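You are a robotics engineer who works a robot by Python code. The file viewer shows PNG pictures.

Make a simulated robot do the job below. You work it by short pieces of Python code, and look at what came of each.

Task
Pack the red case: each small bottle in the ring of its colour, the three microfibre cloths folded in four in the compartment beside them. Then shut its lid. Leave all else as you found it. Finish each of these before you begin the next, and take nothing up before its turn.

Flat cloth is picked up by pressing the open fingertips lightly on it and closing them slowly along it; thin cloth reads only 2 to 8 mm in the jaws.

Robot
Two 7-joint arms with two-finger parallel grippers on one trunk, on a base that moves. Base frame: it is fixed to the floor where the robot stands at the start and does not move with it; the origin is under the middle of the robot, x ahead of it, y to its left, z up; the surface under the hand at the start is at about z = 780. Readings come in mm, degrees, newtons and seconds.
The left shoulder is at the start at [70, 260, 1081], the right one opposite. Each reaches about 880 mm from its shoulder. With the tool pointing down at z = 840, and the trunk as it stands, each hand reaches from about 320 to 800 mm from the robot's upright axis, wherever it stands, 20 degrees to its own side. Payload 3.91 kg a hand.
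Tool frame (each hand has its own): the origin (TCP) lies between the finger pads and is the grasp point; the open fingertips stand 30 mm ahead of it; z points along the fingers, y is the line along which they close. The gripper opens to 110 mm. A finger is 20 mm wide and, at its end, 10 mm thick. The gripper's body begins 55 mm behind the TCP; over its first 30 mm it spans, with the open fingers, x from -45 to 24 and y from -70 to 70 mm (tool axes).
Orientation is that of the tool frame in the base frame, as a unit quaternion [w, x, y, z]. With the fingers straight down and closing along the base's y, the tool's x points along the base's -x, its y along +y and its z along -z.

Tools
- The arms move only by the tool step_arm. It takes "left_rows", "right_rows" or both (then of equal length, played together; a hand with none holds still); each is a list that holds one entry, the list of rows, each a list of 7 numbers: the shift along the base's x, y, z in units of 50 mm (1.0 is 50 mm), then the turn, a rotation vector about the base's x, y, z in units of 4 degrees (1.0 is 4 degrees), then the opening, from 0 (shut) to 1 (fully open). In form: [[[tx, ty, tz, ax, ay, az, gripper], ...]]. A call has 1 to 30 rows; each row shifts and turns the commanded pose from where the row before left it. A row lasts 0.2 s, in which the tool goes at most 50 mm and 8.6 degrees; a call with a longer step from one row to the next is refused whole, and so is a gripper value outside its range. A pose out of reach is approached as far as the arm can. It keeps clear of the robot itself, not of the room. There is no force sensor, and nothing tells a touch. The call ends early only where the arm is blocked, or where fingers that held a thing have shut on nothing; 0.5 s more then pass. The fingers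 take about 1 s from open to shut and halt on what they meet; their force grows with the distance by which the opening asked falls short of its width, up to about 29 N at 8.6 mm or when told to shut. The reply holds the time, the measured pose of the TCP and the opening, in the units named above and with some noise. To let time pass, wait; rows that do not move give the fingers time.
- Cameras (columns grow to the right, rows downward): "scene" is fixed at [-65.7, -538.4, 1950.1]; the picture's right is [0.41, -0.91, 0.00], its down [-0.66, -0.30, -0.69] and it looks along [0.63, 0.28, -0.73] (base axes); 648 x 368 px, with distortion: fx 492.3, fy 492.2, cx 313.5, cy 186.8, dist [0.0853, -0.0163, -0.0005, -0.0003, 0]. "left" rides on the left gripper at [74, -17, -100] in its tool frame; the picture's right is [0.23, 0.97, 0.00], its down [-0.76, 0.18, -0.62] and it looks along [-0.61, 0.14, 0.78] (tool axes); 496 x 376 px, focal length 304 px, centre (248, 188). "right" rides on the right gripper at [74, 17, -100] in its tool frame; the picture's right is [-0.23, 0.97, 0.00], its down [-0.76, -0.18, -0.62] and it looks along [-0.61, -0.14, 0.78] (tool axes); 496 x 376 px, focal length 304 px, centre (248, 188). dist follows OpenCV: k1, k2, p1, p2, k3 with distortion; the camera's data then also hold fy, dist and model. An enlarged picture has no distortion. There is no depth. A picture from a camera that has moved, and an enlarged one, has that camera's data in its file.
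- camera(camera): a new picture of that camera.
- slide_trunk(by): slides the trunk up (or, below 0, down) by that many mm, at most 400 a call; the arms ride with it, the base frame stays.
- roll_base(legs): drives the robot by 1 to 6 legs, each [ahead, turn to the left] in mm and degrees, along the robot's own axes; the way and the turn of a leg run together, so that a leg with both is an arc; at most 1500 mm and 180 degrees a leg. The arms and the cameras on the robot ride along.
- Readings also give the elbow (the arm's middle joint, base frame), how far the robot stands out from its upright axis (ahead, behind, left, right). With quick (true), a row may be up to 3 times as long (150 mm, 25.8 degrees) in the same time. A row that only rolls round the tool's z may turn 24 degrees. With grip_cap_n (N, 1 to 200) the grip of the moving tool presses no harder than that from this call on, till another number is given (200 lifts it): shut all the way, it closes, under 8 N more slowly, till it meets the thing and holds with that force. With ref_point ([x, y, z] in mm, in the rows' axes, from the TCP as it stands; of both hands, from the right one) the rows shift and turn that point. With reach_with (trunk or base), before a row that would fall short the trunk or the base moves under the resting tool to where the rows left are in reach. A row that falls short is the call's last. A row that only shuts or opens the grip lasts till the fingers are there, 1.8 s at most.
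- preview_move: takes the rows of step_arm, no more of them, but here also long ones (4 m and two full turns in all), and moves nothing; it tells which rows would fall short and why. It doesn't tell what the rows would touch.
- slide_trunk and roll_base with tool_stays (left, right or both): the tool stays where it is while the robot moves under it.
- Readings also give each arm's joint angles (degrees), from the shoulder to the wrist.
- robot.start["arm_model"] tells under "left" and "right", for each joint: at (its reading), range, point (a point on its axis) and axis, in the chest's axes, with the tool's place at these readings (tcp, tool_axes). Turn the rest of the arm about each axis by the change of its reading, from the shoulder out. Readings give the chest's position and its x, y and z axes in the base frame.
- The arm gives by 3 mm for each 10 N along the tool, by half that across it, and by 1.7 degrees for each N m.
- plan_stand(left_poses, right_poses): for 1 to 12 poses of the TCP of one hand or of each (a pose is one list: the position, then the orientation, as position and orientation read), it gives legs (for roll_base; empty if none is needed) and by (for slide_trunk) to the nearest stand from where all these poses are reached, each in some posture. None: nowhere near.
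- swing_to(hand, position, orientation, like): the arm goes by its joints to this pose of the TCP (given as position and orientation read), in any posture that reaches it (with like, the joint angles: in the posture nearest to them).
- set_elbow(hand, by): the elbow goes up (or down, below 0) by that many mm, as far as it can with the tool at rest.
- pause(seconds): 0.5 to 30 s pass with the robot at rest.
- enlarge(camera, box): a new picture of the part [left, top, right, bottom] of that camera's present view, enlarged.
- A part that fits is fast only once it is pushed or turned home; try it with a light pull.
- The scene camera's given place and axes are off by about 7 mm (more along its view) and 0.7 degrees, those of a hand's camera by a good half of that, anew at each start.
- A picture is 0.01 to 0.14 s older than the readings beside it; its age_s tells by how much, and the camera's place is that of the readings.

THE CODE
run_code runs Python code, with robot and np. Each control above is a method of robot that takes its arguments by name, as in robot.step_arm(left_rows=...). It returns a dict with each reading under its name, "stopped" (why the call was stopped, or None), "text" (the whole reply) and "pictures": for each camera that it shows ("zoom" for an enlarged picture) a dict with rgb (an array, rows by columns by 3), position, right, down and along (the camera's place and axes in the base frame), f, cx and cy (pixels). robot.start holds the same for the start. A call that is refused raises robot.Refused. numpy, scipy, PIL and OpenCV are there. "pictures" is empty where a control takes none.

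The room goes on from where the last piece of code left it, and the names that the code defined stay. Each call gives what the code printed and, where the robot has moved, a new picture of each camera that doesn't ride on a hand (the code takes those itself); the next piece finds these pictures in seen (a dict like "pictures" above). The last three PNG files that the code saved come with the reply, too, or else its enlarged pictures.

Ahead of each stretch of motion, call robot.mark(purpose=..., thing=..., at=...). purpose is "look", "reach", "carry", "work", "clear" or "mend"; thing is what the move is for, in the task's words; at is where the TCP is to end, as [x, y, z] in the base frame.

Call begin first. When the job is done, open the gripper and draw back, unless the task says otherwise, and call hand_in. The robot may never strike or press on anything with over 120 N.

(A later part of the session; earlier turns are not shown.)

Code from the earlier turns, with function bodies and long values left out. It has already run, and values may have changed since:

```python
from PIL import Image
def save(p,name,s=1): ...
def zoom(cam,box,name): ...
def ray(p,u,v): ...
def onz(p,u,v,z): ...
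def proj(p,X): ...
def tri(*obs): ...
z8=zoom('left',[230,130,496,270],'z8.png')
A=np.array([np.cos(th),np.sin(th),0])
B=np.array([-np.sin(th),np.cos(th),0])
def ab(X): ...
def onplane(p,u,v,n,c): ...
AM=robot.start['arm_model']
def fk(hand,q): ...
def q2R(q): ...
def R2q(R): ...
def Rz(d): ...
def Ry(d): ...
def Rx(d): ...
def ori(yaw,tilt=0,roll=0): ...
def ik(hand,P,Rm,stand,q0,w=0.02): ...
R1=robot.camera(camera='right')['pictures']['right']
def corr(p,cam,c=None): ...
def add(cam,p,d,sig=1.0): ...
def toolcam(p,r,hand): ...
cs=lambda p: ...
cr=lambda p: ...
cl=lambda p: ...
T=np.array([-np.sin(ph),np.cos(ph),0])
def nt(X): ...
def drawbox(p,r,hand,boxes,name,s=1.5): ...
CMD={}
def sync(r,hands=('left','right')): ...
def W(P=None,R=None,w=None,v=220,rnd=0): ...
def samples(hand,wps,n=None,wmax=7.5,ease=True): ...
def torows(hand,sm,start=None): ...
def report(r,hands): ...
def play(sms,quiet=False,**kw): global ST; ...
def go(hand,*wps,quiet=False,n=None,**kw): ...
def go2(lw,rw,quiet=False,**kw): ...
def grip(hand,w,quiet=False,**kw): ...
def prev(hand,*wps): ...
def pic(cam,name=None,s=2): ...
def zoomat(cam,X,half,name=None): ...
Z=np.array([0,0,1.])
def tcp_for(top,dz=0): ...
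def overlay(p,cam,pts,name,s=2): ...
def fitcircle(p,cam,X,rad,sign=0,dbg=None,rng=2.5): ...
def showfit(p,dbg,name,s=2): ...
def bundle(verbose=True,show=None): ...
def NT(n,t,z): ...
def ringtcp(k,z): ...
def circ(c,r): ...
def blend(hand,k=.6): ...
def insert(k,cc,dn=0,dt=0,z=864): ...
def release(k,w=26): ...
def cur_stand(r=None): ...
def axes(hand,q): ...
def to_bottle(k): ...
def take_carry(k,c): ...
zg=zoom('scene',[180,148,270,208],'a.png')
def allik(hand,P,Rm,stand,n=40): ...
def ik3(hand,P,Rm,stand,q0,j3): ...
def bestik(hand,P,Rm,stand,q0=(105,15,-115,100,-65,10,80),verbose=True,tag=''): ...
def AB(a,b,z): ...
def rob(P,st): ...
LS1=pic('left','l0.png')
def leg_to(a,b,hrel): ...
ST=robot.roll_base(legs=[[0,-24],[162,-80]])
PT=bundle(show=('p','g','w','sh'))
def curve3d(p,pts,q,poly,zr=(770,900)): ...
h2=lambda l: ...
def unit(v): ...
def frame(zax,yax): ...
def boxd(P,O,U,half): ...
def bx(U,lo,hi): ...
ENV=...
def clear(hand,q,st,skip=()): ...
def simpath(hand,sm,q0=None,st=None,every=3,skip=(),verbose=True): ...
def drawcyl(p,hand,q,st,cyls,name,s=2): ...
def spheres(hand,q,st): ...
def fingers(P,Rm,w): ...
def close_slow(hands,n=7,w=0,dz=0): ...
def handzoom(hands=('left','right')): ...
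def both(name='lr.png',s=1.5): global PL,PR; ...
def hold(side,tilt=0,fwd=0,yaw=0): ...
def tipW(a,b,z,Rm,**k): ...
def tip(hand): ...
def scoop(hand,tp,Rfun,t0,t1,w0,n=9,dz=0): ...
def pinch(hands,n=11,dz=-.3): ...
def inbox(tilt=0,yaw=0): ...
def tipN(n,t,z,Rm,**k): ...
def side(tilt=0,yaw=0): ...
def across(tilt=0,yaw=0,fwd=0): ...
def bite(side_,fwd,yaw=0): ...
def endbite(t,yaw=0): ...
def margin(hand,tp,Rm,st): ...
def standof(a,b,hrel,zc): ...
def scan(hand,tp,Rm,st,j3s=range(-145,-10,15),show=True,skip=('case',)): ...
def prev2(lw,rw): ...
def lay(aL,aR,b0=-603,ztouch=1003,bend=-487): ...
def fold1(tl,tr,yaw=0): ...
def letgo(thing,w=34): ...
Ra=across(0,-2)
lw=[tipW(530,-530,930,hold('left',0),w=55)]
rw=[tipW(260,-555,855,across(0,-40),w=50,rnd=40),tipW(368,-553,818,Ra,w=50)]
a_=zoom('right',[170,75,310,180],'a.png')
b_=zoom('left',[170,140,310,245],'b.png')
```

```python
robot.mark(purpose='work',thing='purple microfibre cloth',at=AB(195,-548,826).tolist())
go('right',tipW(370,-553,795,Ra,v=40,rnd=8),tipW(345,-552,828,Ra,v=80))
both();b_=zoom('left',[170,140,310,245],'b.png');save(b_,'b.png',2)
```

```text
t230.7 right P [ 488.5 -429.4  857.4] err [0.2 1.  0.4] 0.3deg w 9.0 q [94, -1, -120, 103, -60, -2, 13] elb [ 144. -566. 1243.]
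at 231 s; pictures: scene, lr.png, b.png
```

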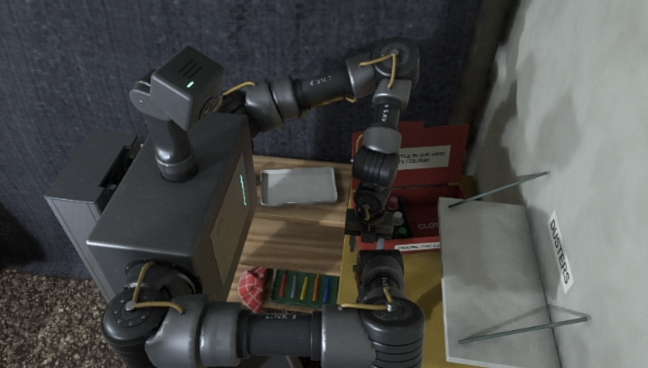

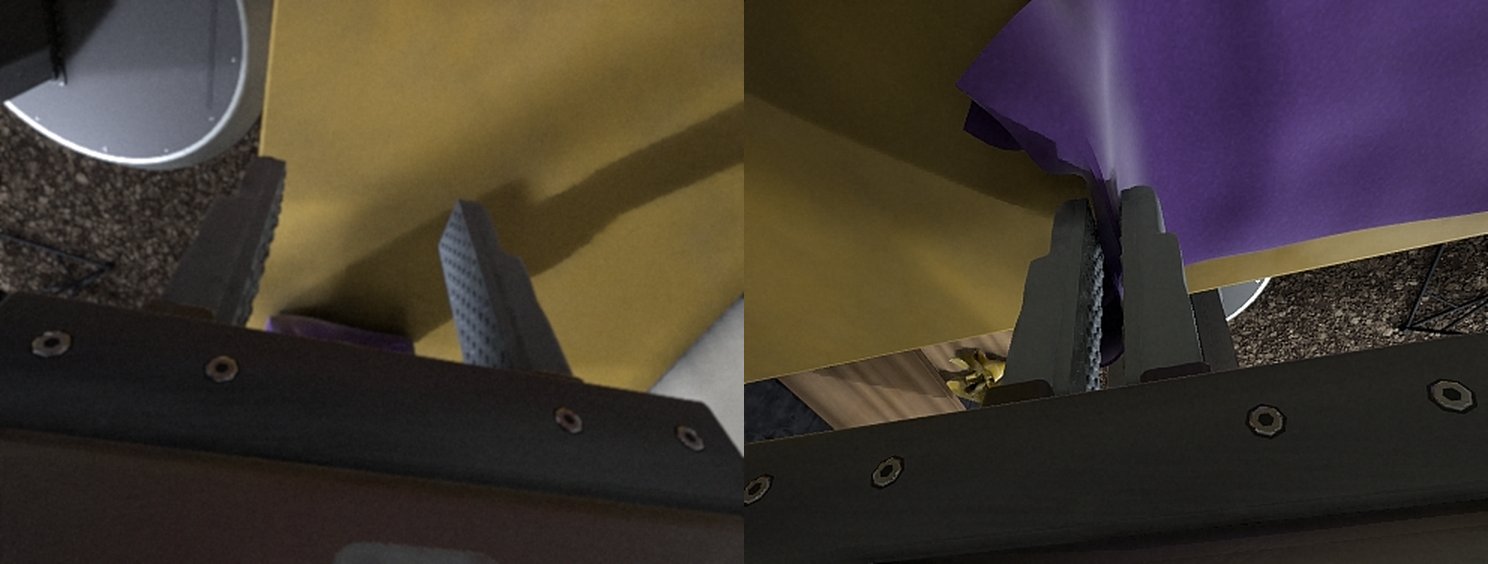

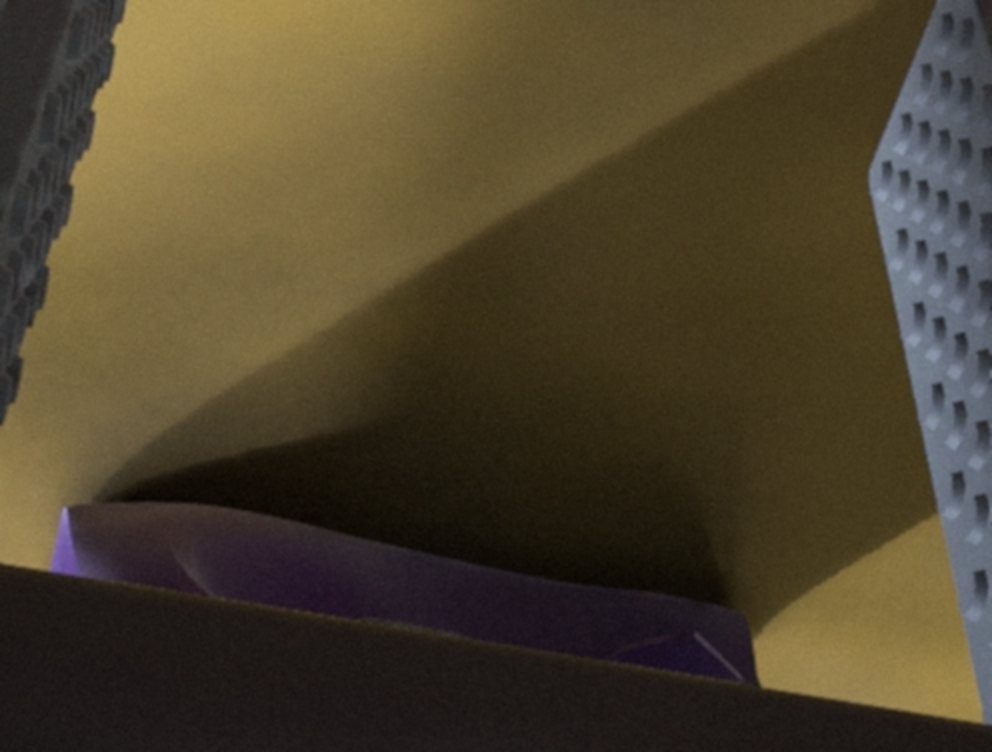

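```python
go('right',tipW(310,-551,852,across(2,-2),v=90,rnd=20),tipW(268,-550,858,across(6,-2),v=90))
both();a_=zoom('right',[250,0,496,230],'a.png');save(a_,'a.png',2)
```

```text
t232.4 right P [ 411.5 -450.5  887.3] err [0.5 0.8 0.5] 0.2deg w 9.2 q [98, 16, -120, 116, -56, -6, 7] elb [  34. -555. 1266.]
at 232 s; pictures: scene, lr.png, a.png
```

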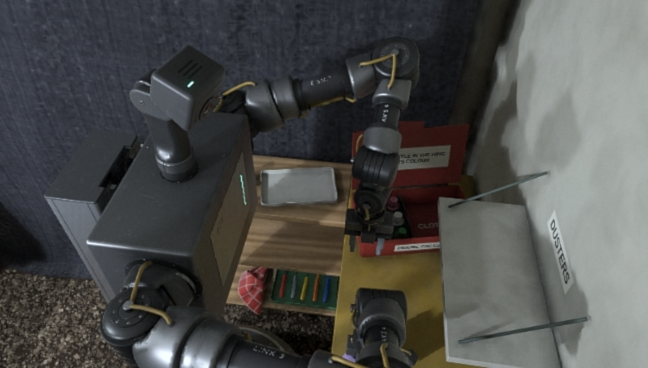

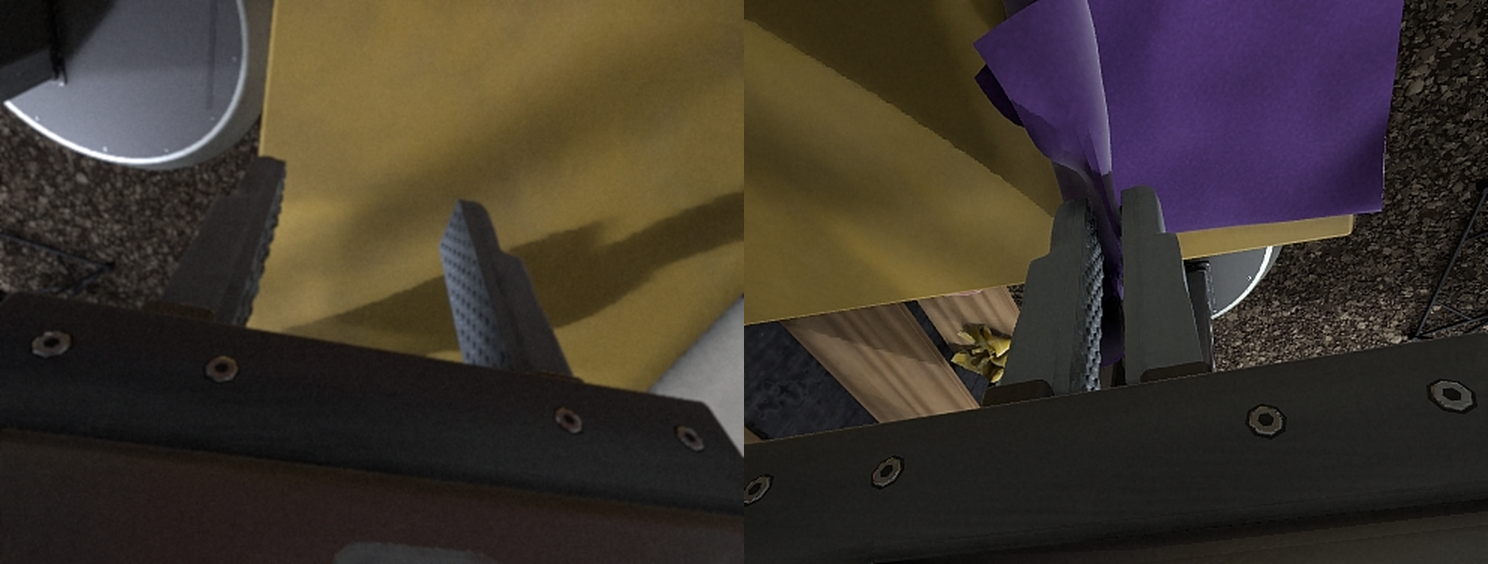

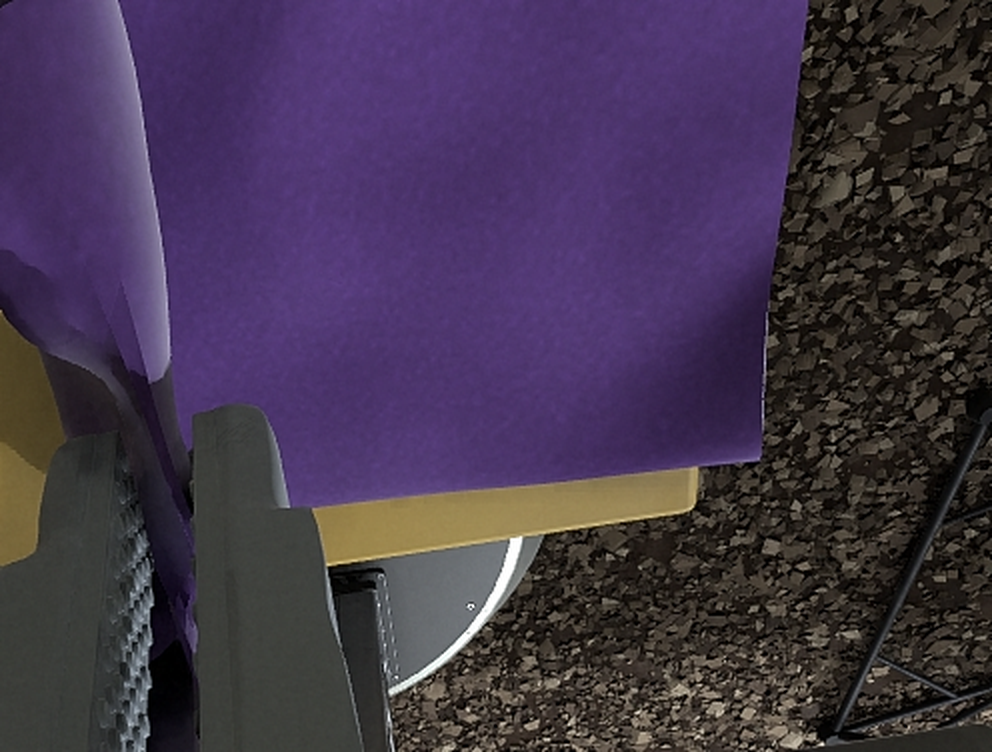

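```python
e=[ab(onz(cr(PR),(u-744)/1.5,v/1.5,z)) for u,v,z in [(1382,210,790),(1390,110,784),(1403,0,783)]];print(e,'table corner',ab(onz(cr(PR),(1352-744)/1.5,232/1.5,781)))
aend=np.mean([x[0] for x in e]);at=aend+41
go('right',tipW(at+28,-549,843,across(10,-2),v=80,rnd=25),tipW(at,-549,797,across(15,-2),v=70))
both('a.png')
robot.mark(purpose='clear',thing='purple microfibre cloth',at=AB(120,-549,860).tolist())
go('right',tipW(at-6,-549,803,across(15,-2),w=45,v=15),tipW(at-18,-549,838,across(18,-2),w=65,v=70))
both()
```

```text
[array([ 164.6, -489.8,  790. ]), array([ 163.3, -533.7,  784. ]), array([ 162.2, -573. ,  783. ])] table corner [ 174.  -473.5  781. ]
t234.4 right P [ 345.6 -469.7  825.5] err [ 0.2 -0.1  0.5] 0.4deg w 9.2 q [89, 33, -123, 114, -44, -11, -15] elb [ -70. -514. 1205.]
t236.2 right P [ 327.6 -474.9  866.3] err [0.8 0.2 0.7] 0.3deg w 64.8 q [94, 38, -123, 119, -44, -7, -16] elb [-102. -495. 1235.]
at 236 s; pictures: scene, a.png, lr.png
```

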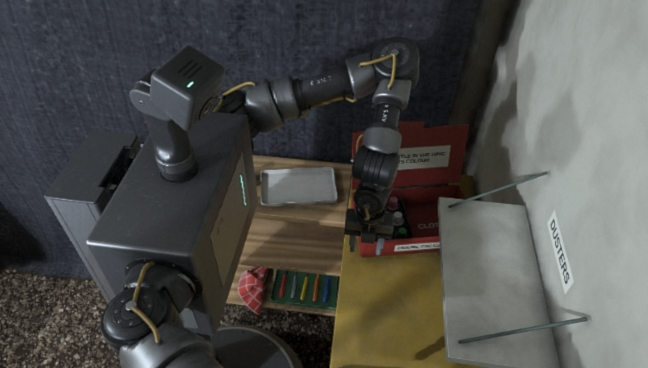

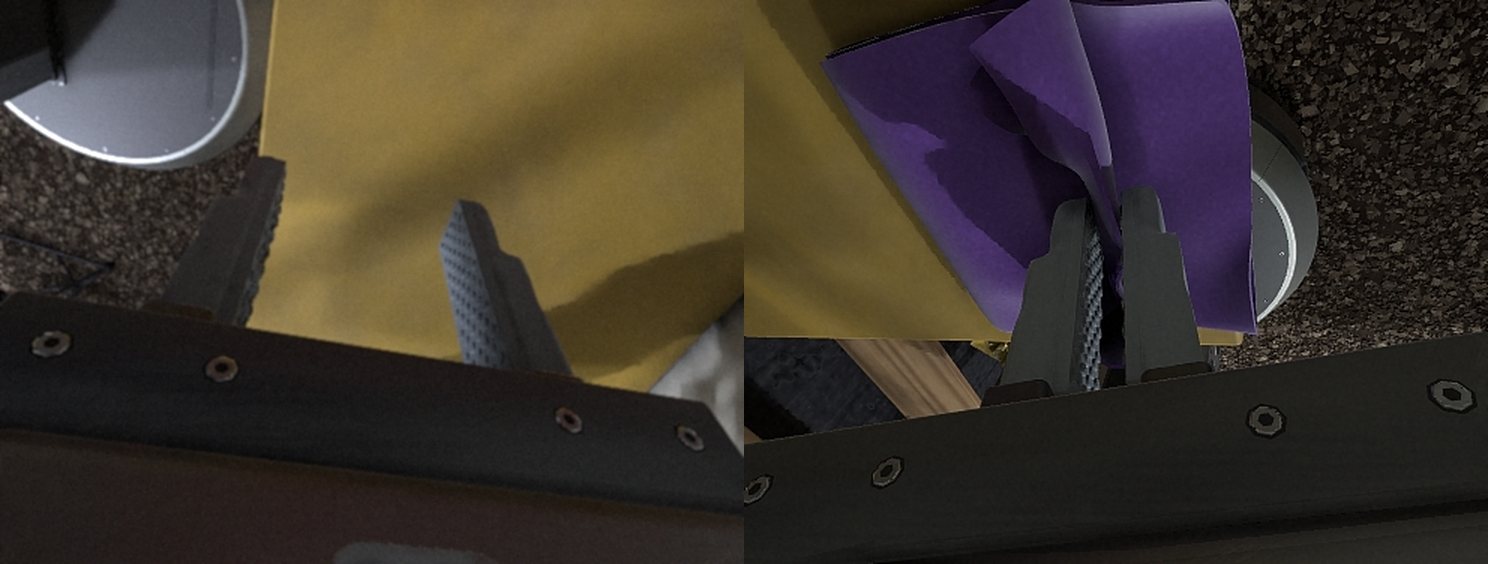

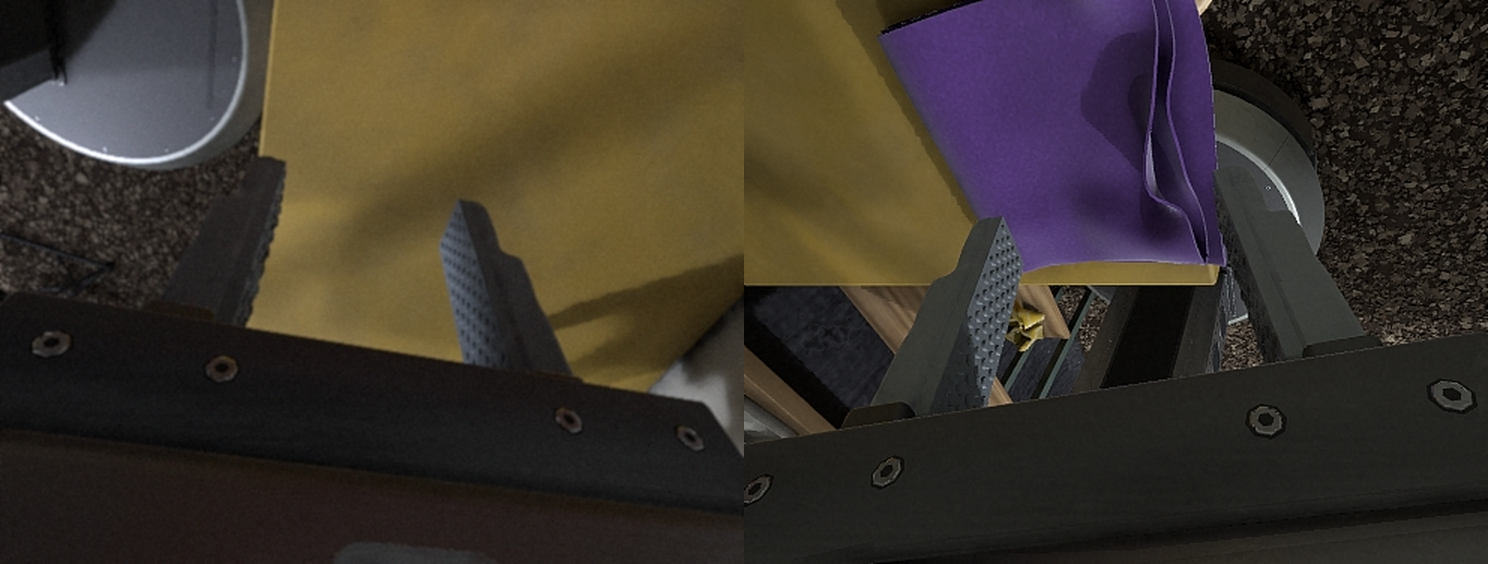

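```python
import inspect
both()
zoomat('scene',AB(220,-550,785),50,'z.png')
```

```text
at 236 s; pictures: lr.png, z.png
```

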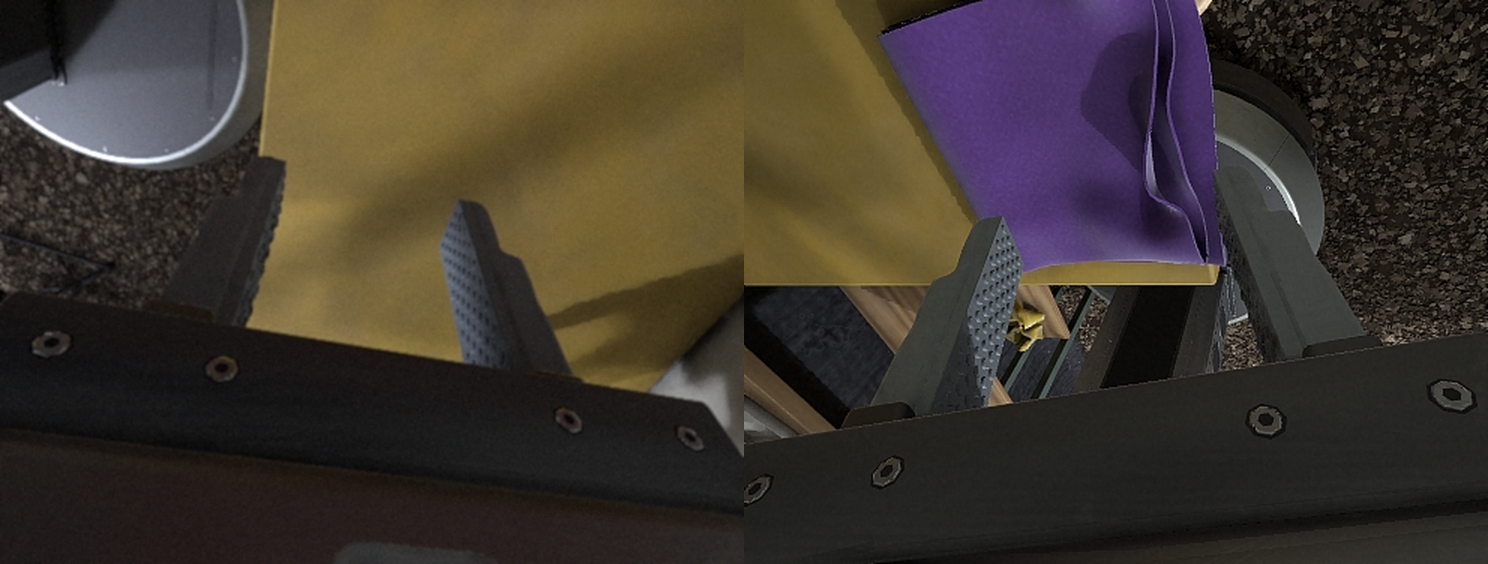

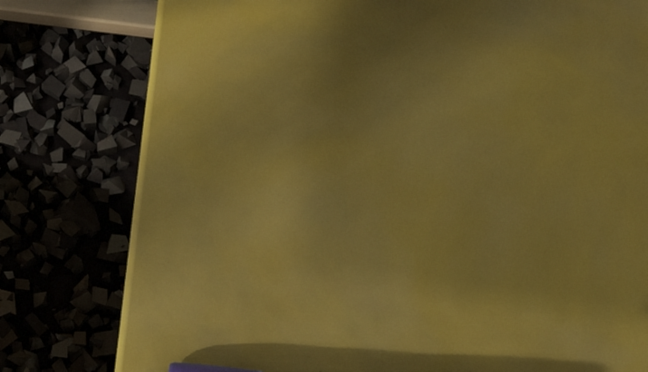

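```python
print(ENV.keys())
p=pic('scene');save(p,'scene.png')
z=robot.enlarge(camera='right',box=[60,0,360,227])['pictures']['zoom'];save(z,'z.png')
print(tip('left'),tip('right'))
```

```text
dict_keys(['wallshelf', 'wall', 'back', 'table', 'shelf', 'case', 'lid', 'tab', 'rod1', 'rod2'])
[ 529.6 -530.1  929.9] [ 186.4 -549.   838. ]
at 236 s; pictures: scene.png, z.png
```

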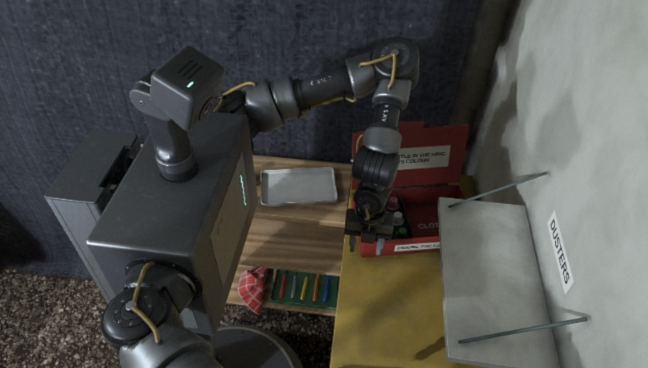

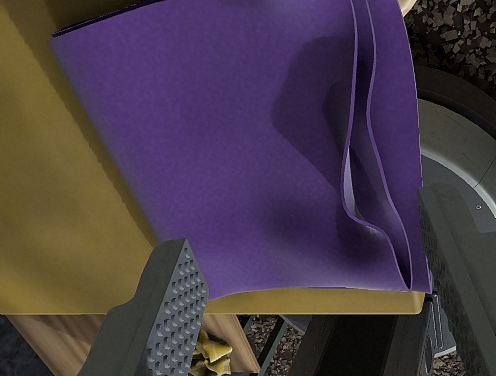

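```python
P0=PR
for (u,v) in [((1148-744)/1.5,185/1.5),((1155-744)/1.5,80/1.5),((1190-744)/1.5,228/1.5),((1205-744)/1.5,258/1.5)]:
    print([ab(onz(cr(PR),u,v,z)).round() for z in (790,805,820)])
print('bottom edge',[ab(onz(cr(PR),(x-744)/1.5,y/1.5,783)).round() for x,y in [(1196,5),(1213,100),(1216,180),(1222,262)]])
print('spine',[ab(onz(cr(PR),(x-744)/1.5,y/1.5,788)).round() for x,y in [(881,35),(975,218)]])
def upW(a,b,z,t,w,yaw=0,**k):
    "the upper finger's inner tip edge at (a,b,z)"
    Rm=endbite(t,yaw);U=AB(a,b,z);return W(U+Rm[:,1]*w/2-29*Rm[:,2],Rm,w=w,**k)
wps=[upW(212,-549,826,42,80,v=80),upW(206,-549,785,45,80,v=50),upW(174,-549,785,60,80,v=40)]
simpath('right',samples('right',wps),skip=('table',));prev('right',*wps)
```

```text
[array([ 191., -535.,  790.]), array([ 186., -543.,  805.]), array([ 180., -550.,  820.])]
[array([ 179., -575.,  790.]), array([ 175., -579.,  805.]), array([ 170., -583.,  820.])]
[array([ 177., -512.,  790.]), array([ 173., -522.,  805.]), array([ 169., -532.,  820.])]
[array([ 173., -496.,  790.]), array([ 169., -507.,  805.]), array([ 165., -519.,  820.])]
bottom edge [array([ 163., -594.,  783.]), array([ 162., -563.,  783.]), array([ 165., -530.,  783.]), array([ 168., -488.,  783.])]
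spine [array([ 287., -611.,  788.]), array([ 289., -524.,  788.])]
right rows 13 end q [  64.   51. -119.   88.   -4.   36.  -50.] elb [-164. -403. 1103.] err 0.0 [(120, 'wallshelf', 'J6', 0), (139, 'rod2', 'J6', 0), (220, 'wall', 'cam', 3)]
every row is in reach
at 236 s; pictures: scene
```

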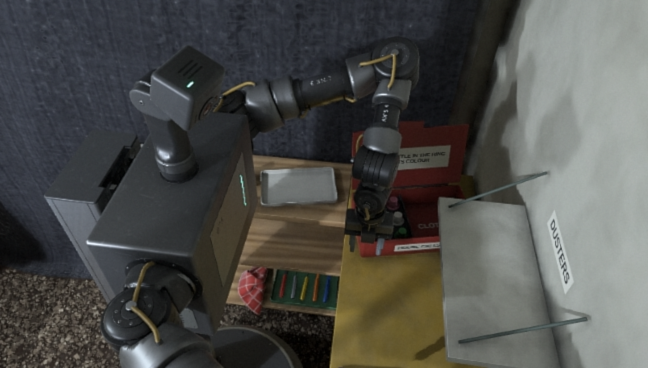

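```python
robot.mark(purpose='reach',thing='purple microfibre cloth',at=wps[1]['P'].tolist())
go('right',wps[0]);P1=pic('right');save(P1,'r.png')
z=robot.enlarge(camera='right',box=[80,20,380,247])['pictures']['zoom'];save(z,'z.png')
both()
```

```text
t237.9 right P [ 313.  -479.8  820.9] err [ 0.1 -0.2  0.1] 0.2deg w 80.8 q [79, 50, -122, 107, -21, 10, -41] elb [-160. -433. 1168.]
at 238 s; pictures: scene, r.png, z.png, lr.png
```

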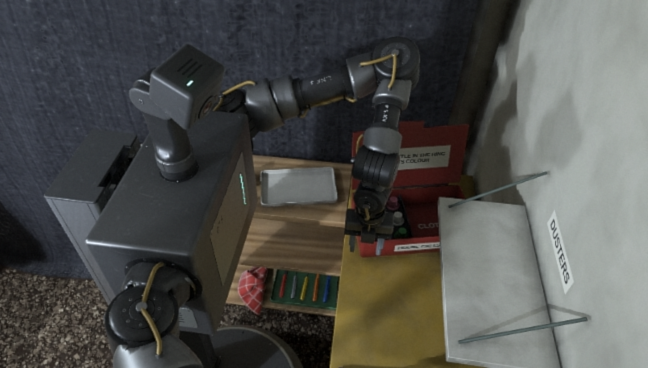

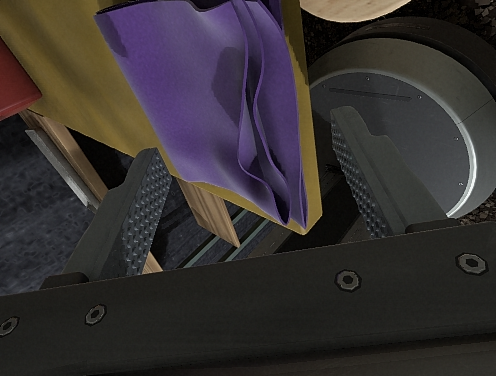

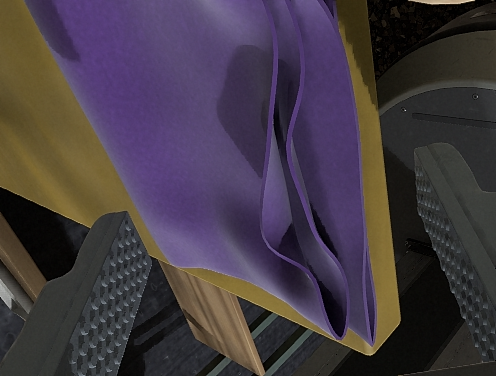

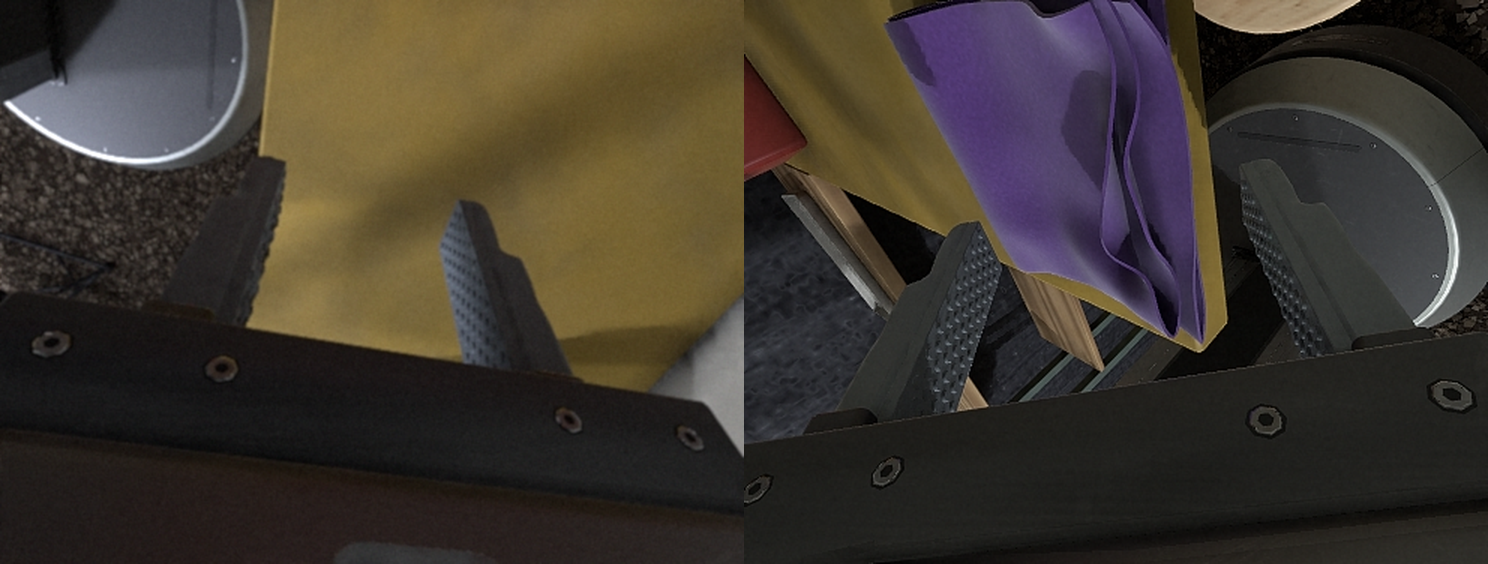

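```python
f=lambda L:[((x-744)/1.5,y/1.5) for x,y in L]
top0=f([(1152,0),(1158,40),(1155,90),(1148,140),(1144,175),(1148,195),(1165,210),(1188,222),(1200,250),(1205,262)])
top1=f([(1095,0),(1108,40),(1115,80),(1113,130),(1105,190),(1101,230),(1110,252),(1142,272),(1156,300),(1172,335)])
curve3d(cr(P0),top0,cr(P1),top1,(770,850))
print(ab(P0['position']),ab(P1['position']))
print('table corner',ab(onz(cr(P1),(1200-744)/1.5,350/1.5,781)), 'edge',ab(onz(cr(P1),(1196-744)/1.5,200/1.5,781)),ab(onz(cr(P1),(1200-744)/1.5,300/1.5,781)))
```

```text
[ 174.7 -599.3  791.5] 0.1
   [ 174.8 -588.   793. ] 0.2
   [ 178.5 -573.4  795.5] 0.2
   [ 184.  -557.3  798.5] 0.1
   [ 188.  -544.6  800.5] 0.0
   [ 189. -535.  799.] 0.2
   [ 185.9 -523.4  792. ] 0.2
   [ 175.8 -519.6  796.5] 0.2
   [ 173.5 -504.1  795. ] 0.2
   [ 172.4 -497.1  794.5] 0.2
[ 129.2 -621.   956.7] [  83.5 -623.4  883.7]
table corner [ 172.  -475.5  781. ] edge [ 163. -550.  781.] [ 167.7 -506.   781. ]
at 238 s; pictures: none, as the robot has not moved
```

```python
wps=[upW(209,-551,785,45,80,v=60,rnd=3),upW(175,-551,785,58,76,v=40)]
robot.mark(purpose='work',thing='purple microfibre cloth',at=wps[-1]['P'].tolist())
go('right',*wps);P2=pic('right');save(P2,'r.png',) 
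z=robot.enlarge(camera='right',box=[80,20,380,247])['pictures']['zoom'];save(z,'z.png')
```

```text
t240.2 right P [ 282.4 -490.9  769. ] err [ 0.1 -0.1  0.9] 0.3deg w 77.8 q [65, 52, -119, 89, -7, 34, -50] elb [-164. -406. 1110.]
at 240 s; pictures: scene, r.png, z.png
```

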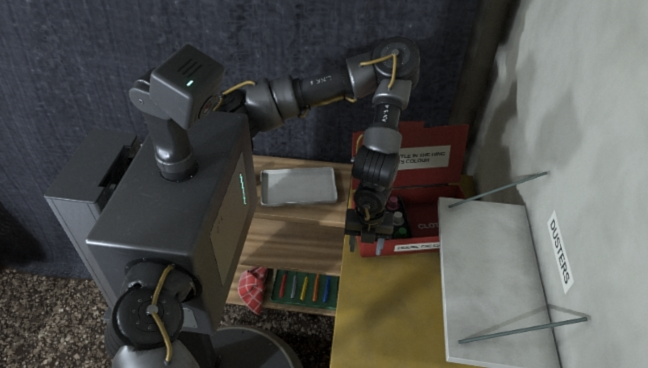

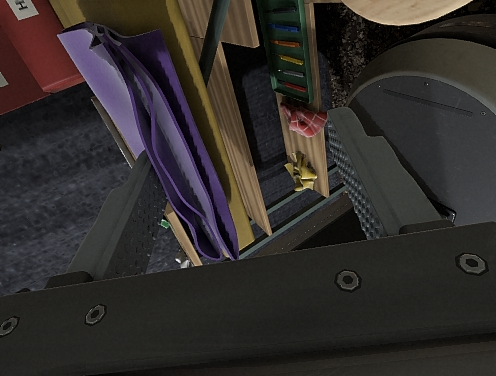

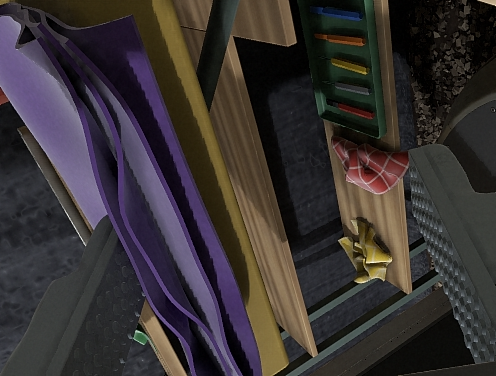

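```python
def closebite(U,t,n=6,wend=6):
    P0_,R0_,g0=CMD['right'];w0=g0*110;Rm=endbite(t);U0=P0_+29*R0_[:,2]-R0_[:,1]*w0/2;U1=AB(*U);sm=[]
    for i in range(1,n+1):
        s=i/n;w=w0*(1-s);Uc=U0+s*(U1-U0)
        sm.append((Uc+Rm[:,1]*max(w,wend)/2-29*Rm[:,2],Rm,w/110))
    sm.append(sm[-1]);return play({'right':sm})
robot.mark(purpose='reach',thing='purple microfibre cloth',at=upW(172,-551,786,58,6)['P'].tolist())
closebite((172,-551,786),58)
P2=pic('right');save(P2,'r.png',) 
z=robot.enlarge(camera='right',box=[80,20,380,247])['pictures']['zoom'];save(z,'z.png')
```

```text
t241.7 right P [ 296.6 -486.3  800.4] err [-0.6  0.1  1.6] 0.4deg w 5.7 q [68, 53, -118, 96, -9, 30, -48] elb [-172. -403. 1125.]
at 242 s; pictures: scene, r.png, z.png
```

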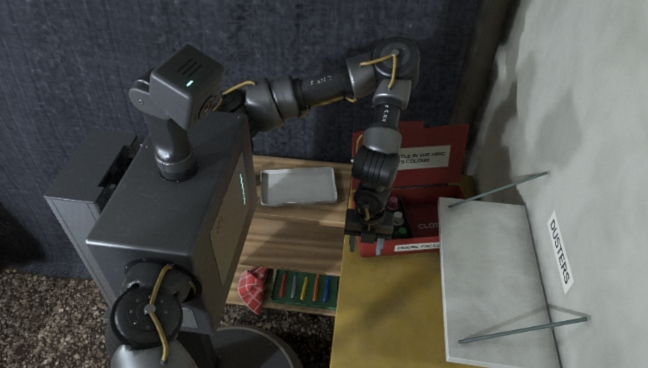

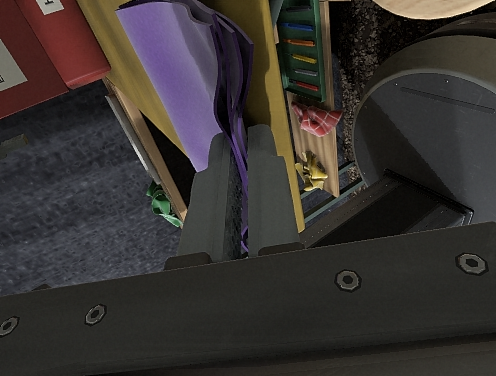

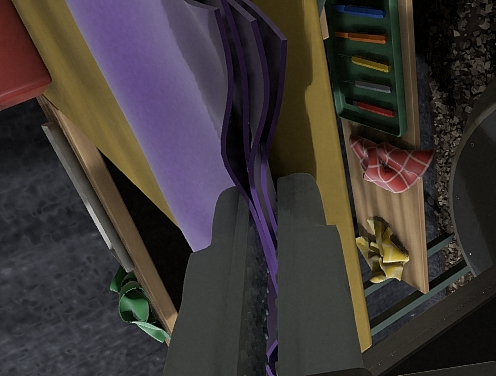

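```python
def box(tilt=0,yaw=0):
    "jaws close along the case's width, camera toward the case's front; tilt>0: fingers point to the wall"
    z=unit(-Z-T*np.tan(np.radians(tilt)));return Rz(yaw)@frame(z,T)
print(ST['left_joint angles'],ST['right_joint angles'],AM['right']['range'],ST['robot x, y, heading'],cur_stand())
st0=cur_stand();bx,by,bh=ST['robot x, y, heading']
def turned(st,d,dz=0):
    c=np.array([bx,by,0]);p=Rz(d)@(np.array([st[0],st[1],0])-c)+c;return (p[0],p[1],st[2]+d,st[3]+dz)
for d in (40,50,60):
    st=turned(st0,d);print('turn',d)
    for tp,Rm in [(NT(570,-900,985),box(5)),(NT(570,-925,868),box(15)),(NT(570,-860,798),box(15))]:
        o=scan('right',tp,Rm,st,j3s=range(-140,-80,15))
        print()
```

```text
[108.3, 20.1, -118.1, 128.4, -62.7, 1.0, 105.9] [67.9, 53.4, -117.6, 95.5, -9.0, 29.7, -48.4] [[-66.0, 170.0], [-23.0, 147.0], [-147.0, 147.0], [2.0, 144.0], [-84.0, 84.0], [-115.0, 115.0], [-172.0, 172.0]] [404.2, -6.1, -74.8] (402.4, -9.2, np.float64(-74.92427706821049), 1231.6)
turn 40


   m7 [  87.  -11. -140.   44.  -50.   16.   94.] [ 526. -570. 1191.] (53, 'lid', 'housing')
   m13 [  83.   -9. -125.   38.  -60.    7.   81.] [ 520. -573. 1171.] (49, 'wallshelf', 'fore')
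   m14 [  80.   -8. -110.   32.  -66.   -4.   70.] [ 516. -572. 1154.] (42, 'wallshelf', 'fore')
   m14 [ 76.  -8. -95.  28. -69. -17.  60.] [ 513. -572. 1142.] (34, 'wallshelf', 'fore')

turn 50
   m7 [ 109.    6. -140.   57.  -57.   36.   90.] [ 526. -623. 1335.] (44, 'rod1', 'fore')
   m11 [ 104.    8. -125.   49.  -72.   27.   78.] [ 527. -631. 1308.] (24, 'rod1', 'elbow')
   m1 [ 100.    8. -110.   41.  -83.   16.   69.] [ 530. -633. 1284.] (7, 'rod1', 'elbow')

   m7 [  97.    6. -140.   55.  -51.   17.   93.] [ 538. -630. 1255.] (-2, 'rod1', 'elbow')
   m22 [  93.    8. -125.   50.  -62.    9.   83.] [ 529. -639. 1232.] (-6, 'rod1', 'elbow')
   m14 [  88.   10. -110.   45.  -70.   -2.   74.] [ 524. -643. 1210.] (-9, 'rod1', 'fore')
   m8 [ 84.  11. -95.  41. -76. -13.  66.] [ 521. -644. 1190.] (-13, 'rod1', 'fore')

   m7 [  93.    5. -140.   66.  -47.    6.  104.] [ 543. -626. 1228.] (1, 'rod1', 'elbow')
   m22 [  88.    9. -125.   63.  -58.   -2.   94.] [ 526. -640. 1201.] (-4, 'rod1', 'elbow')
   m17 [  83.   11. -110.   60.  -67.  -11.   86.] [ 514. -647. 1172.] (-4, 'rod1', 'elbow')
   m10 [ 77.  13. -95.  56. -73. -21.  78.] [ 504. -648. 1144.] (-17, 'wallshelf', 'elbow')

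turn 60
   m7 [ 115.   23. -140.   75.  -58.   27.   96.] [ 524. -669. 1360.] (50, 'rod1', 'fore')
   m13 [ 109.   27. -125.   71.  -71.   20.   88.] [ 518. -685. 1330.] (28, 'rod1', 'elbow')
   m2 [ 103.   29. -110.   67.  -81.   11.   83.] [ 516. -695. 1300.] (0, 'rod1', 'elbow')

   m7 [ 102.   23. -140.   73.  -51.    8.   99.] [ 546. -676. 1281.] (-23, 'rod1', 'elbow')
   m22 [  96.   27. -125.   70.  -62.    1.   91.] [ 531. -691. 1253.] (-44, 'rod1', 'fore')
   m13 [  90.   29. -110.   67.  -70.   -7.   85.] [ 521. -698. 1224.] (-52, 'rod1', 'fore')
   m6 [ 84.  30. -95.  64. -78. -16.  79.] [ 514. -701. 1195.] (-55, 'rod1', 'fore')

   m7 [  96.   20. -140.   81.  -48.   -2.  109.] [ 561. -667. 1244.] (-40, 'rod1', 'elbow')
   m22 [  90.   25. -125.   78.  -58.   -8.  101.] [ 541. -684. 1214.] (-47, 'rod1', 'upper')
   m16 [  83.   28. -110.   76.  -67.  -15.   95.] [ 524. -692. 1181.] (-42, 'rod1', 'fore')
   m8 [ 76.  29. -95.  74. -75. -23.  89.] [ 512. -694. 1148.] (-45, 'rod1', 'fore')
at 242 s; pictures: none, as the robot has not moved
```

```python
print(ENV['rod1'],ENV['wallshelf'])
def evalst(st,poses,hand='right',j3=-122,q0=(92,5,0,50,-62,9,83),skip=('case',)):
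    worst=(1e9,);mm=1e9;j4=1e9
    for tp,Rm in poses:
        q,e,m,pts=ik3(hand,tp-29*Rm[:,2],Rm,st,np.array(q0,float),j3)
        if e>1: return None
        c=[c for c in clear(hand,q,st,skip) if not (c[1] in('lid','table','tab') and c[2] in('housing','finger','tip','fingers'))]
        if c and c[0][0]<worst[0]: worst=c[0]
        mm=min(mm,m);j4=min(j4,q[3])
    return worst,round(mm),round(j4)
poses=[(NT(565,-900,975),box(5)),(NT(565,-920,868),box(15)),(NT(565,-860,798),box(15))]
for (a_,b_) in [(386,-121),(420,-135),(440,-150),(445,-175),(440,-110)]:
    for h in (-60,-55,-50,-45):
        print(a_,b_,h,[evalst(standof(a_,b_,h,zc),poses) for zc in (1231,1290)])
```

```text
(array([ 754.7, -588.9, 1170. ]), array([[ 1. , -0.3,  0. ],
       [ 0.3,  1. ,  0. ],
       [ 0. ,  0. ,  1. ]]), array([10., 90., 70.])) (array([ 588. , -638.6, 1099.5]), array([[ 1. , -0.3,  0. ],
       [ 0.3,  1. ,  0. ],
       [ 0. ,  0. ,  1. ]]), array([191. , 100. ,  10.5]))
386 -121 -60 [None, None]
386 -121 -55 [None, None]
386 -121 -50 [None, None]
386 -121 -45 [((13, 'rod1', 'fore'), 6, 33), ((28, 'rod1', 'fore'), 11, 31)]
420 -135 -60 [None, None]
420 -135 -55 [None, None]
420 -135 -50 [((0, 'rod1', 'fore'), 11, 46), ((11, 'rod1', 'fore'), 15, 41)]
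420 -135 -45 [((-26, 'rod1', 'fore'), 13, 60), ((-19, 'rod1', 'fore'), 17, 55)]
440 -150 -60 [None, None]
440 -150 -55 [((-2, 'rod1', 'fore'), 12, 48), ((8, 'rod1', 'fore'), 15, 42)]
440 -150 -50 [((-28, 'rod1', 'fore'), 15, 61), ((-22, 'rod1', 'fore'), 18, 55)]
440 -150 -45 [((-50, 'rod1', 'fore'), 15, 71), ((-40, 'rod1', 'fore'), 18, 65)]
445 -175 -60 [((0, 'rod1', 'fore'), 11, 46), ((11, 'rod1', 'fore'), 10, 39)]
445 -175 -55 [((-28, 'rod1', 'fore'), 16, 60), ((-22, 'rod1', 'fore'), 18, 53)]
445 -175 -50 [((-51, 'rod1', 'fore'), 17, 69), ((-42, 'rod1', 'fore'), 19, 63)]
445 -175 -45 [((-57, 'rod1', 'elbow'), 17, 77), ((-61, 'rod1', 'elbow'), 19, 71)]
440 -110 -60 [None, None]
440 -110 -55 [None, None]
440 -110 -50 [((9, 'rod1', 'fore'), 10, 46), ((19, 'rod1', 'fore'), 14, 42)]
440 -110 -45 [((-16, 'rod1', 'fore'), 13, 60), ((-11, 'rod1', 'elbow'), 17, 55)]
at 242 s; pictures: none, as the robot has not moved
```

```python
print({k:(ab(np.array(v)).round().tolist() if np.shape(v)==(3,) else None) for k,v in PT.items()})
p=pic('scene');
zoom('scene',[420,150,580,241],'z.png')
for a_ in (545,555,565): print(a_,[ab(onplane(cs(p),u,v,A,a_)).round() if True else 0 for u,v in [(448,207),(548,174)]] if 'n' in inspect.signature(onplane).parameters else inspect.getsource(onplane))
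```

```text
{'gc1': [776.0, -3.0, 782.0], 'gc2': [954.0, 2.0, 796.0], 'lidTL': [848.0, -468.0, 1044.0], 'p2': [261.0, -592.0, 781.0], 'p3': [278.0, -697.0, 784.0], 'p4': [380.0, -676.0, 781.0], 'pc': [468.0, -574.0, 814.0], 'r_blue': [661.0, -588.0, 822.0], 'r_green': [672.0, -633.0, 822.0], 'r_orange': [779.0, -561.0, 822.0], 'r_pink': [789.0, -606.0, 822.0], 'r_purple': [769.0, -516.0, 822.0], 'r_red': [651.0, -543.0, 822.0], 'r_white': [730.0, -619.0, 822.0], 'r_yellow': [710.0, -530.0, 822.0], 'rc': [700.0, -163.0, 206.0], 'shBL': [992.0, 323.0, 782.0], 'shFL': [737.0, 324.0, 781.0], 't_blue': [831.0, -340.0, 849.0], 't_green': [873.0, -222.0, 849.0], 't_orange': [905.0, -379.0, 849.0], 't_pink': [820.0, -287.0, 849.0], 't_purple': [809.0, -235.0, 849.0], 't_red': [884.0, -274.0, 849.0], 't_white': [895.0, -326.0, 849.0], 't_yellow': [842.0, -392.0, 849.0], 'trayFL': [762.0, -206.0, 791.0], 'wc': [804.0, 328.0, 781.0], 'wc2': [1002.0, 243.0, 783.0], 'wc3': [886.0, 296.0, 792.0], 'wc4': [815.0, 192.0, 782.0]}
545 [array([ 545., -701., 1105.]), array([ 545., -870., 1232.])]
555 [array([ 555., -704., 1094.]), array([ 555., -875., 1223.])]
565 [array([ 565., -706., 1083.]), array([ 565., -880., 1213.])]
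at 242 s; pictures: z.png
```

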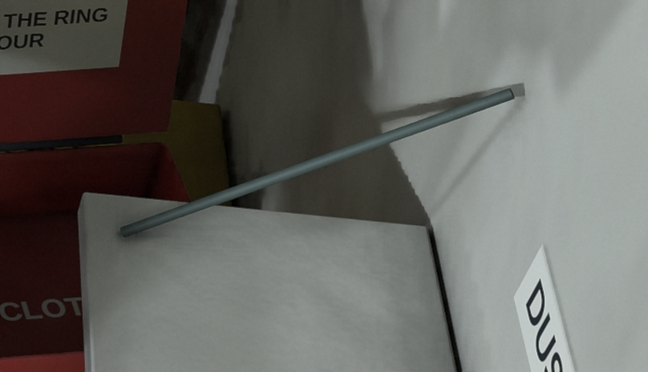

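```python
print(ab(ENV['rod2'][0]))
d_=unit(-B*168+Z*126);U_=np.stack([A,d_,np.cross(A,d_)],1)
ENV['rod1']=(AB(546,-784,1170),U_,np.array([14,110,12.]))
ENV['rod2']=(AB(ab(ENV['rod2'][0])[0],-784,1170),U_,np.array([14,110,12.]))
for d in (44,47,50,53,56):
    print(d,[[evalst(turned(st0,d,dz),poses,j3=j3) for j3 in (-122,-105)] for dz in (0,50)])
```

```text
[ 215. -780. 1170.]
44 [[None, None], [None, None]]
47 [[((20, 'wallshelf', 'fore'), 8, 39), ((0, 'wallshelf', 'fore'), -2, 24)], [((32, 'wallshelf', 'fore'), 12, 37), ((15, 'wallshelf', 'fore'), 2, 25)]]
50 [[((16, 'wallshelf', 'fore'), 11, 50), ((-8, 'wallshelf', 'elbow'), 0, 42)], [((27, 'wallshelf', 'fore'), 14, 47), ((6, 'wallshelf', 'fore'), 4, 41)]]
53 [[((15, 'wallshelf', 'fore'), 12, 58), ((-12, 'wallshelf', 'elbow'), 0, 51)], [((25, 'wallshelf', 'fore'), 15, 54), ((1, 'wallshelf', 'fore'), 4, 50)]]
56 [[((15, 'rod1', 'elbow'), 12, 64), ((-12, 'wallshelf', 'fore'), 0, 59)], [((24, 'wallshelf', 'fore'), 16, 60), ((-1, 'wallshelf', 'fore'), 4, 57)]]
at 242 s; pictures: none, as the robot has not moved
```

```python
poses=[(NT(575,-895,975),box(10)),(NT(575,-915,868),box(18)),(NT(575,-860,798),box(15))]
res=[]
for a_ in (386,440):
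  for b_ in (-121,-60,0):
    for h in (-42,-35,-28,-20):
        o=[evalst(standof(a_,b_,h,zc),poses,j3=-120) for zc in (1231,1290,1340)]
        print(a_,b_,h,[(x[0][0],x[0][1][:5],x[1],x[2]) if x else None for x in o])
print(ST['text'])
```

```text
386 -121 -42 [(21, 'walls', 11, 53), (35, 'walls', 15, 45), (54, 'walls', 18, 34)]
386 -121 -35 [(13, 'rod1', 12, 67), (28, 'walls', 16, 60), (40, 'walls', 19, 53)]
386 -121 -28 [(2, 'rod1', 10, 77), (22, 'rod1', 15, 72), (42, 'rod1', 19, 65)]
386 -121 -20 [(-9, 'rod1', 7, 87), (13, 'rod1', 12, 82), (34, 'rod1', 17, 75)]
386 -60 -42 [None, None, None]
386 -60 -35 [(33, 'walls', 10, 50), (49, 'walls', 15, 43), (67, 'walls', 19, 31)]
386 -60 -28 [(24, 'walls', 10, 64), (39, 'walls', 15, 58), (54, 'walls', 19, 51)]
386 -60 -20 [(21, 'rod1', 7, 75), (38, 'walls', 14, 70), (53, 'walls', 19, 64)]
386 0 -42 [None, None, None]
386 0 -35 [None, None, None]
386 0 -28 [(52, 'walls', 8, 41), (67, 'walls', 14, 37), (73, 'wall', 15, 17)]
386 0 -20 [(39, 'walls', 8, 58), (57, 'walls', 14, 54), (71, 'walls', 20, 46)]
440 -121 -42 [(13, 'rod1', 13, 71), (28, 'walls', 17, 65), (39, 'walls', 20, 58)]
440 -121 -35 [(0, 'rod1', 12, 81), (19, 'rod1', 16, 76), (38, 'rod1', 19, 69)]
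440 -121 -28 [(-11, 'rod1', 9, 90), (10, 'rod1', 14, 85), (29, 'rod1', 18, 78)]
440 -121 -20 [(-21, 'rod1', 5, 98), (2, 'rod1', 11, 93), (24, 'rod1', 16, 86)]
440 -60 -42 [(32, 'walls', 12, 56), (47, 'walls', 16, 49), (63, 'walls', 20, 39)]
440 -60 -35 [(23, 'walls', 11, 68), (38, 'walls', 16, 63), (52, 'walls', 20, 55)]
440 -60 -28 [(20, 'rod1', 9, 78), (37, 'walls', 15, 73), (50, 'walls', 19, 67)]
440 -60 -20 [(11, 'rod1', 5, 87), (36, 'rod1', 12, 82), (55, 'walls', 18, 76)]
440 0 -42 [None, None, None]
440 0 -35 [(50, 'walls', 10, 48), (64, 'walls', 15, 43), (73, 'wall', 20, 31)]
440 0 -28 [(38, 'walls', 9, 62), (55, 'walls', 15, 57), (68, 'walls', 20, 50)]
440 0 -20 [(32, 'walls', 7, 72), (51, 'walls', 14, 68), (64, 'walls', 20, 62)]
t: 241.7
left_position: [658.2, -356.6, 958.7]
left_orientation: [-0.002, 0.989, 0.146, 0.001]
left_width: 54.8
left_joint angles: [108.3, 20.1, -118.1, 128.4, -62.7, 1.0, 105.9]
left_elbow: [864.0, -321.0, 1332.0]
right_position: [296.6, -486.3, 800.4]
right_orientation: [-0.389, 0.7, -0.522, 0.293]
right_width: 5.7
right_joint angles: [67.9, 53.4, -117.6, 95.5, -9.0, 29.7, -48.4]
right_elbow: [-50.0, -435.0, 1125.0]
right joints allow a turn about the tool's z of: [230.0, -130.0]
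trunk travel left (down, up): [-741.0, 199.0]
robot x, y, heading: [404.2, -6.1, -74.8]
stands out: [540.0, 280.0, 440.0, 630.0]
chest position: [402.4, -9.2, 1231.6]
chest axes: [[0.2601, -0.9656, 0.0], [0.9656, 0.2601, 0.0001], [-0.0001, -0.0001, 1.0]]
at 242 s; pictures: none, as the robot has not moved
```

```python
import os,glob
print(sorted(glob.glob('*.png')))
for k,v in list(globals().items()):
    if isinstance(v,dict) and 'rgb' in v and 'position' in v:
        try:
            uv=proj(v,AB(860,-90,790))[0];H,Wd=v['rgb'].shape[:2];fr=(AB(860,-90,790)-np.array(v['position']))@np.array(v['along'])
            if fr>0 and 0<uv[0]<Wd and 0<uv[1]<H: print(k,v['rgb'].shape,ab(np.array(v['position'])).round(),uv.round(),round(v['f']))
        except Exception as e: print(k,e)
```

```text
['a.png', 'b.png', 'c.png', 'hz.png', 'l.png', 'l0.png', 'lr.png', 'r.png', 'r0.png', 's.png', 'scene.png', 'z.png', 'z1.png', 'z1b.png', 'z2.png', 'z3.png', 'z4.png', 'z5.png', 'z5b.png', 'z6.png', 'z7.png', 'z8.png', 'z9.png', 'za.png', 'zb.png', 'zb2.png', 'zc.png', 'zf.png', 'zr.png', 'zs.png']
z1 (372, 648, 3) [-217. -497. 1950.] [515. 188.] 1808
S0 (368, 648, 3) [-217. -497. 1950.] [234. 181.] 492
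L0 (376, 496, 3) [ 462. -130. 1192.] [283. 219.] 304
z8 (376, 496, 3) [ 462. -130. 1192.] [ 99. 223.] 567
z (376, 496, 3) [  51. -624.  839.] [143. 295.] 503
R1 (376, 496, 3) [ 753. -341. 1243.] [424.  47.] 304
zg (372, 648, 3) [-217. -497. 1950.] [377. 202.] 3057
p (368, 648, 3) [-217. -497. 1950.] [234. 181.] 492
P1 (376, 496, 3) [  83. -623.  884.] [114. 232.] 304
P2 (376, 496, 3) [  51. -624.  839.] [166. 198.] 304
LS1 (376, 496, 3) [ 665.  282. 1231.] [249. 215.] 304
zz (372, 648, 3) [-217. -497. 1950.] [171. 146.] 600
PR (376, 496, 3) [  83. -623.  884.] [114. 232.] 304
P0 (376, 496, 3) [ 129. -621.  957.] [ 44. 314.] 304
at 242 s; pictures: none, as the robot has not moved
```

```python
def crop(p,cam,X,half,size=560):
    u,v=proj(corr(p,cam),X)[0];return Image.fromarray(p['rgb']).crop((int(u-half),int(v-half),int(u+half),int(v+half))).resize((size,size),Image.LANCZOS)
G=AB(860,-90,790)
o=Image.new('RGB',(1680,560))
for i,(p_,c_,h_) in enumerate([(z8,'left',130),(R1,'right',90),(LS1,'left',80)]): o.paste(crop(p_,c_,G,h_),(560*i,0))
o.save('a.png')
Image.fromarray(zg['rgb']).resize((1296,744),Image.LANCZOS).save('b.png')
```

```text
at 242 s; pictures: a.png, b.png
```

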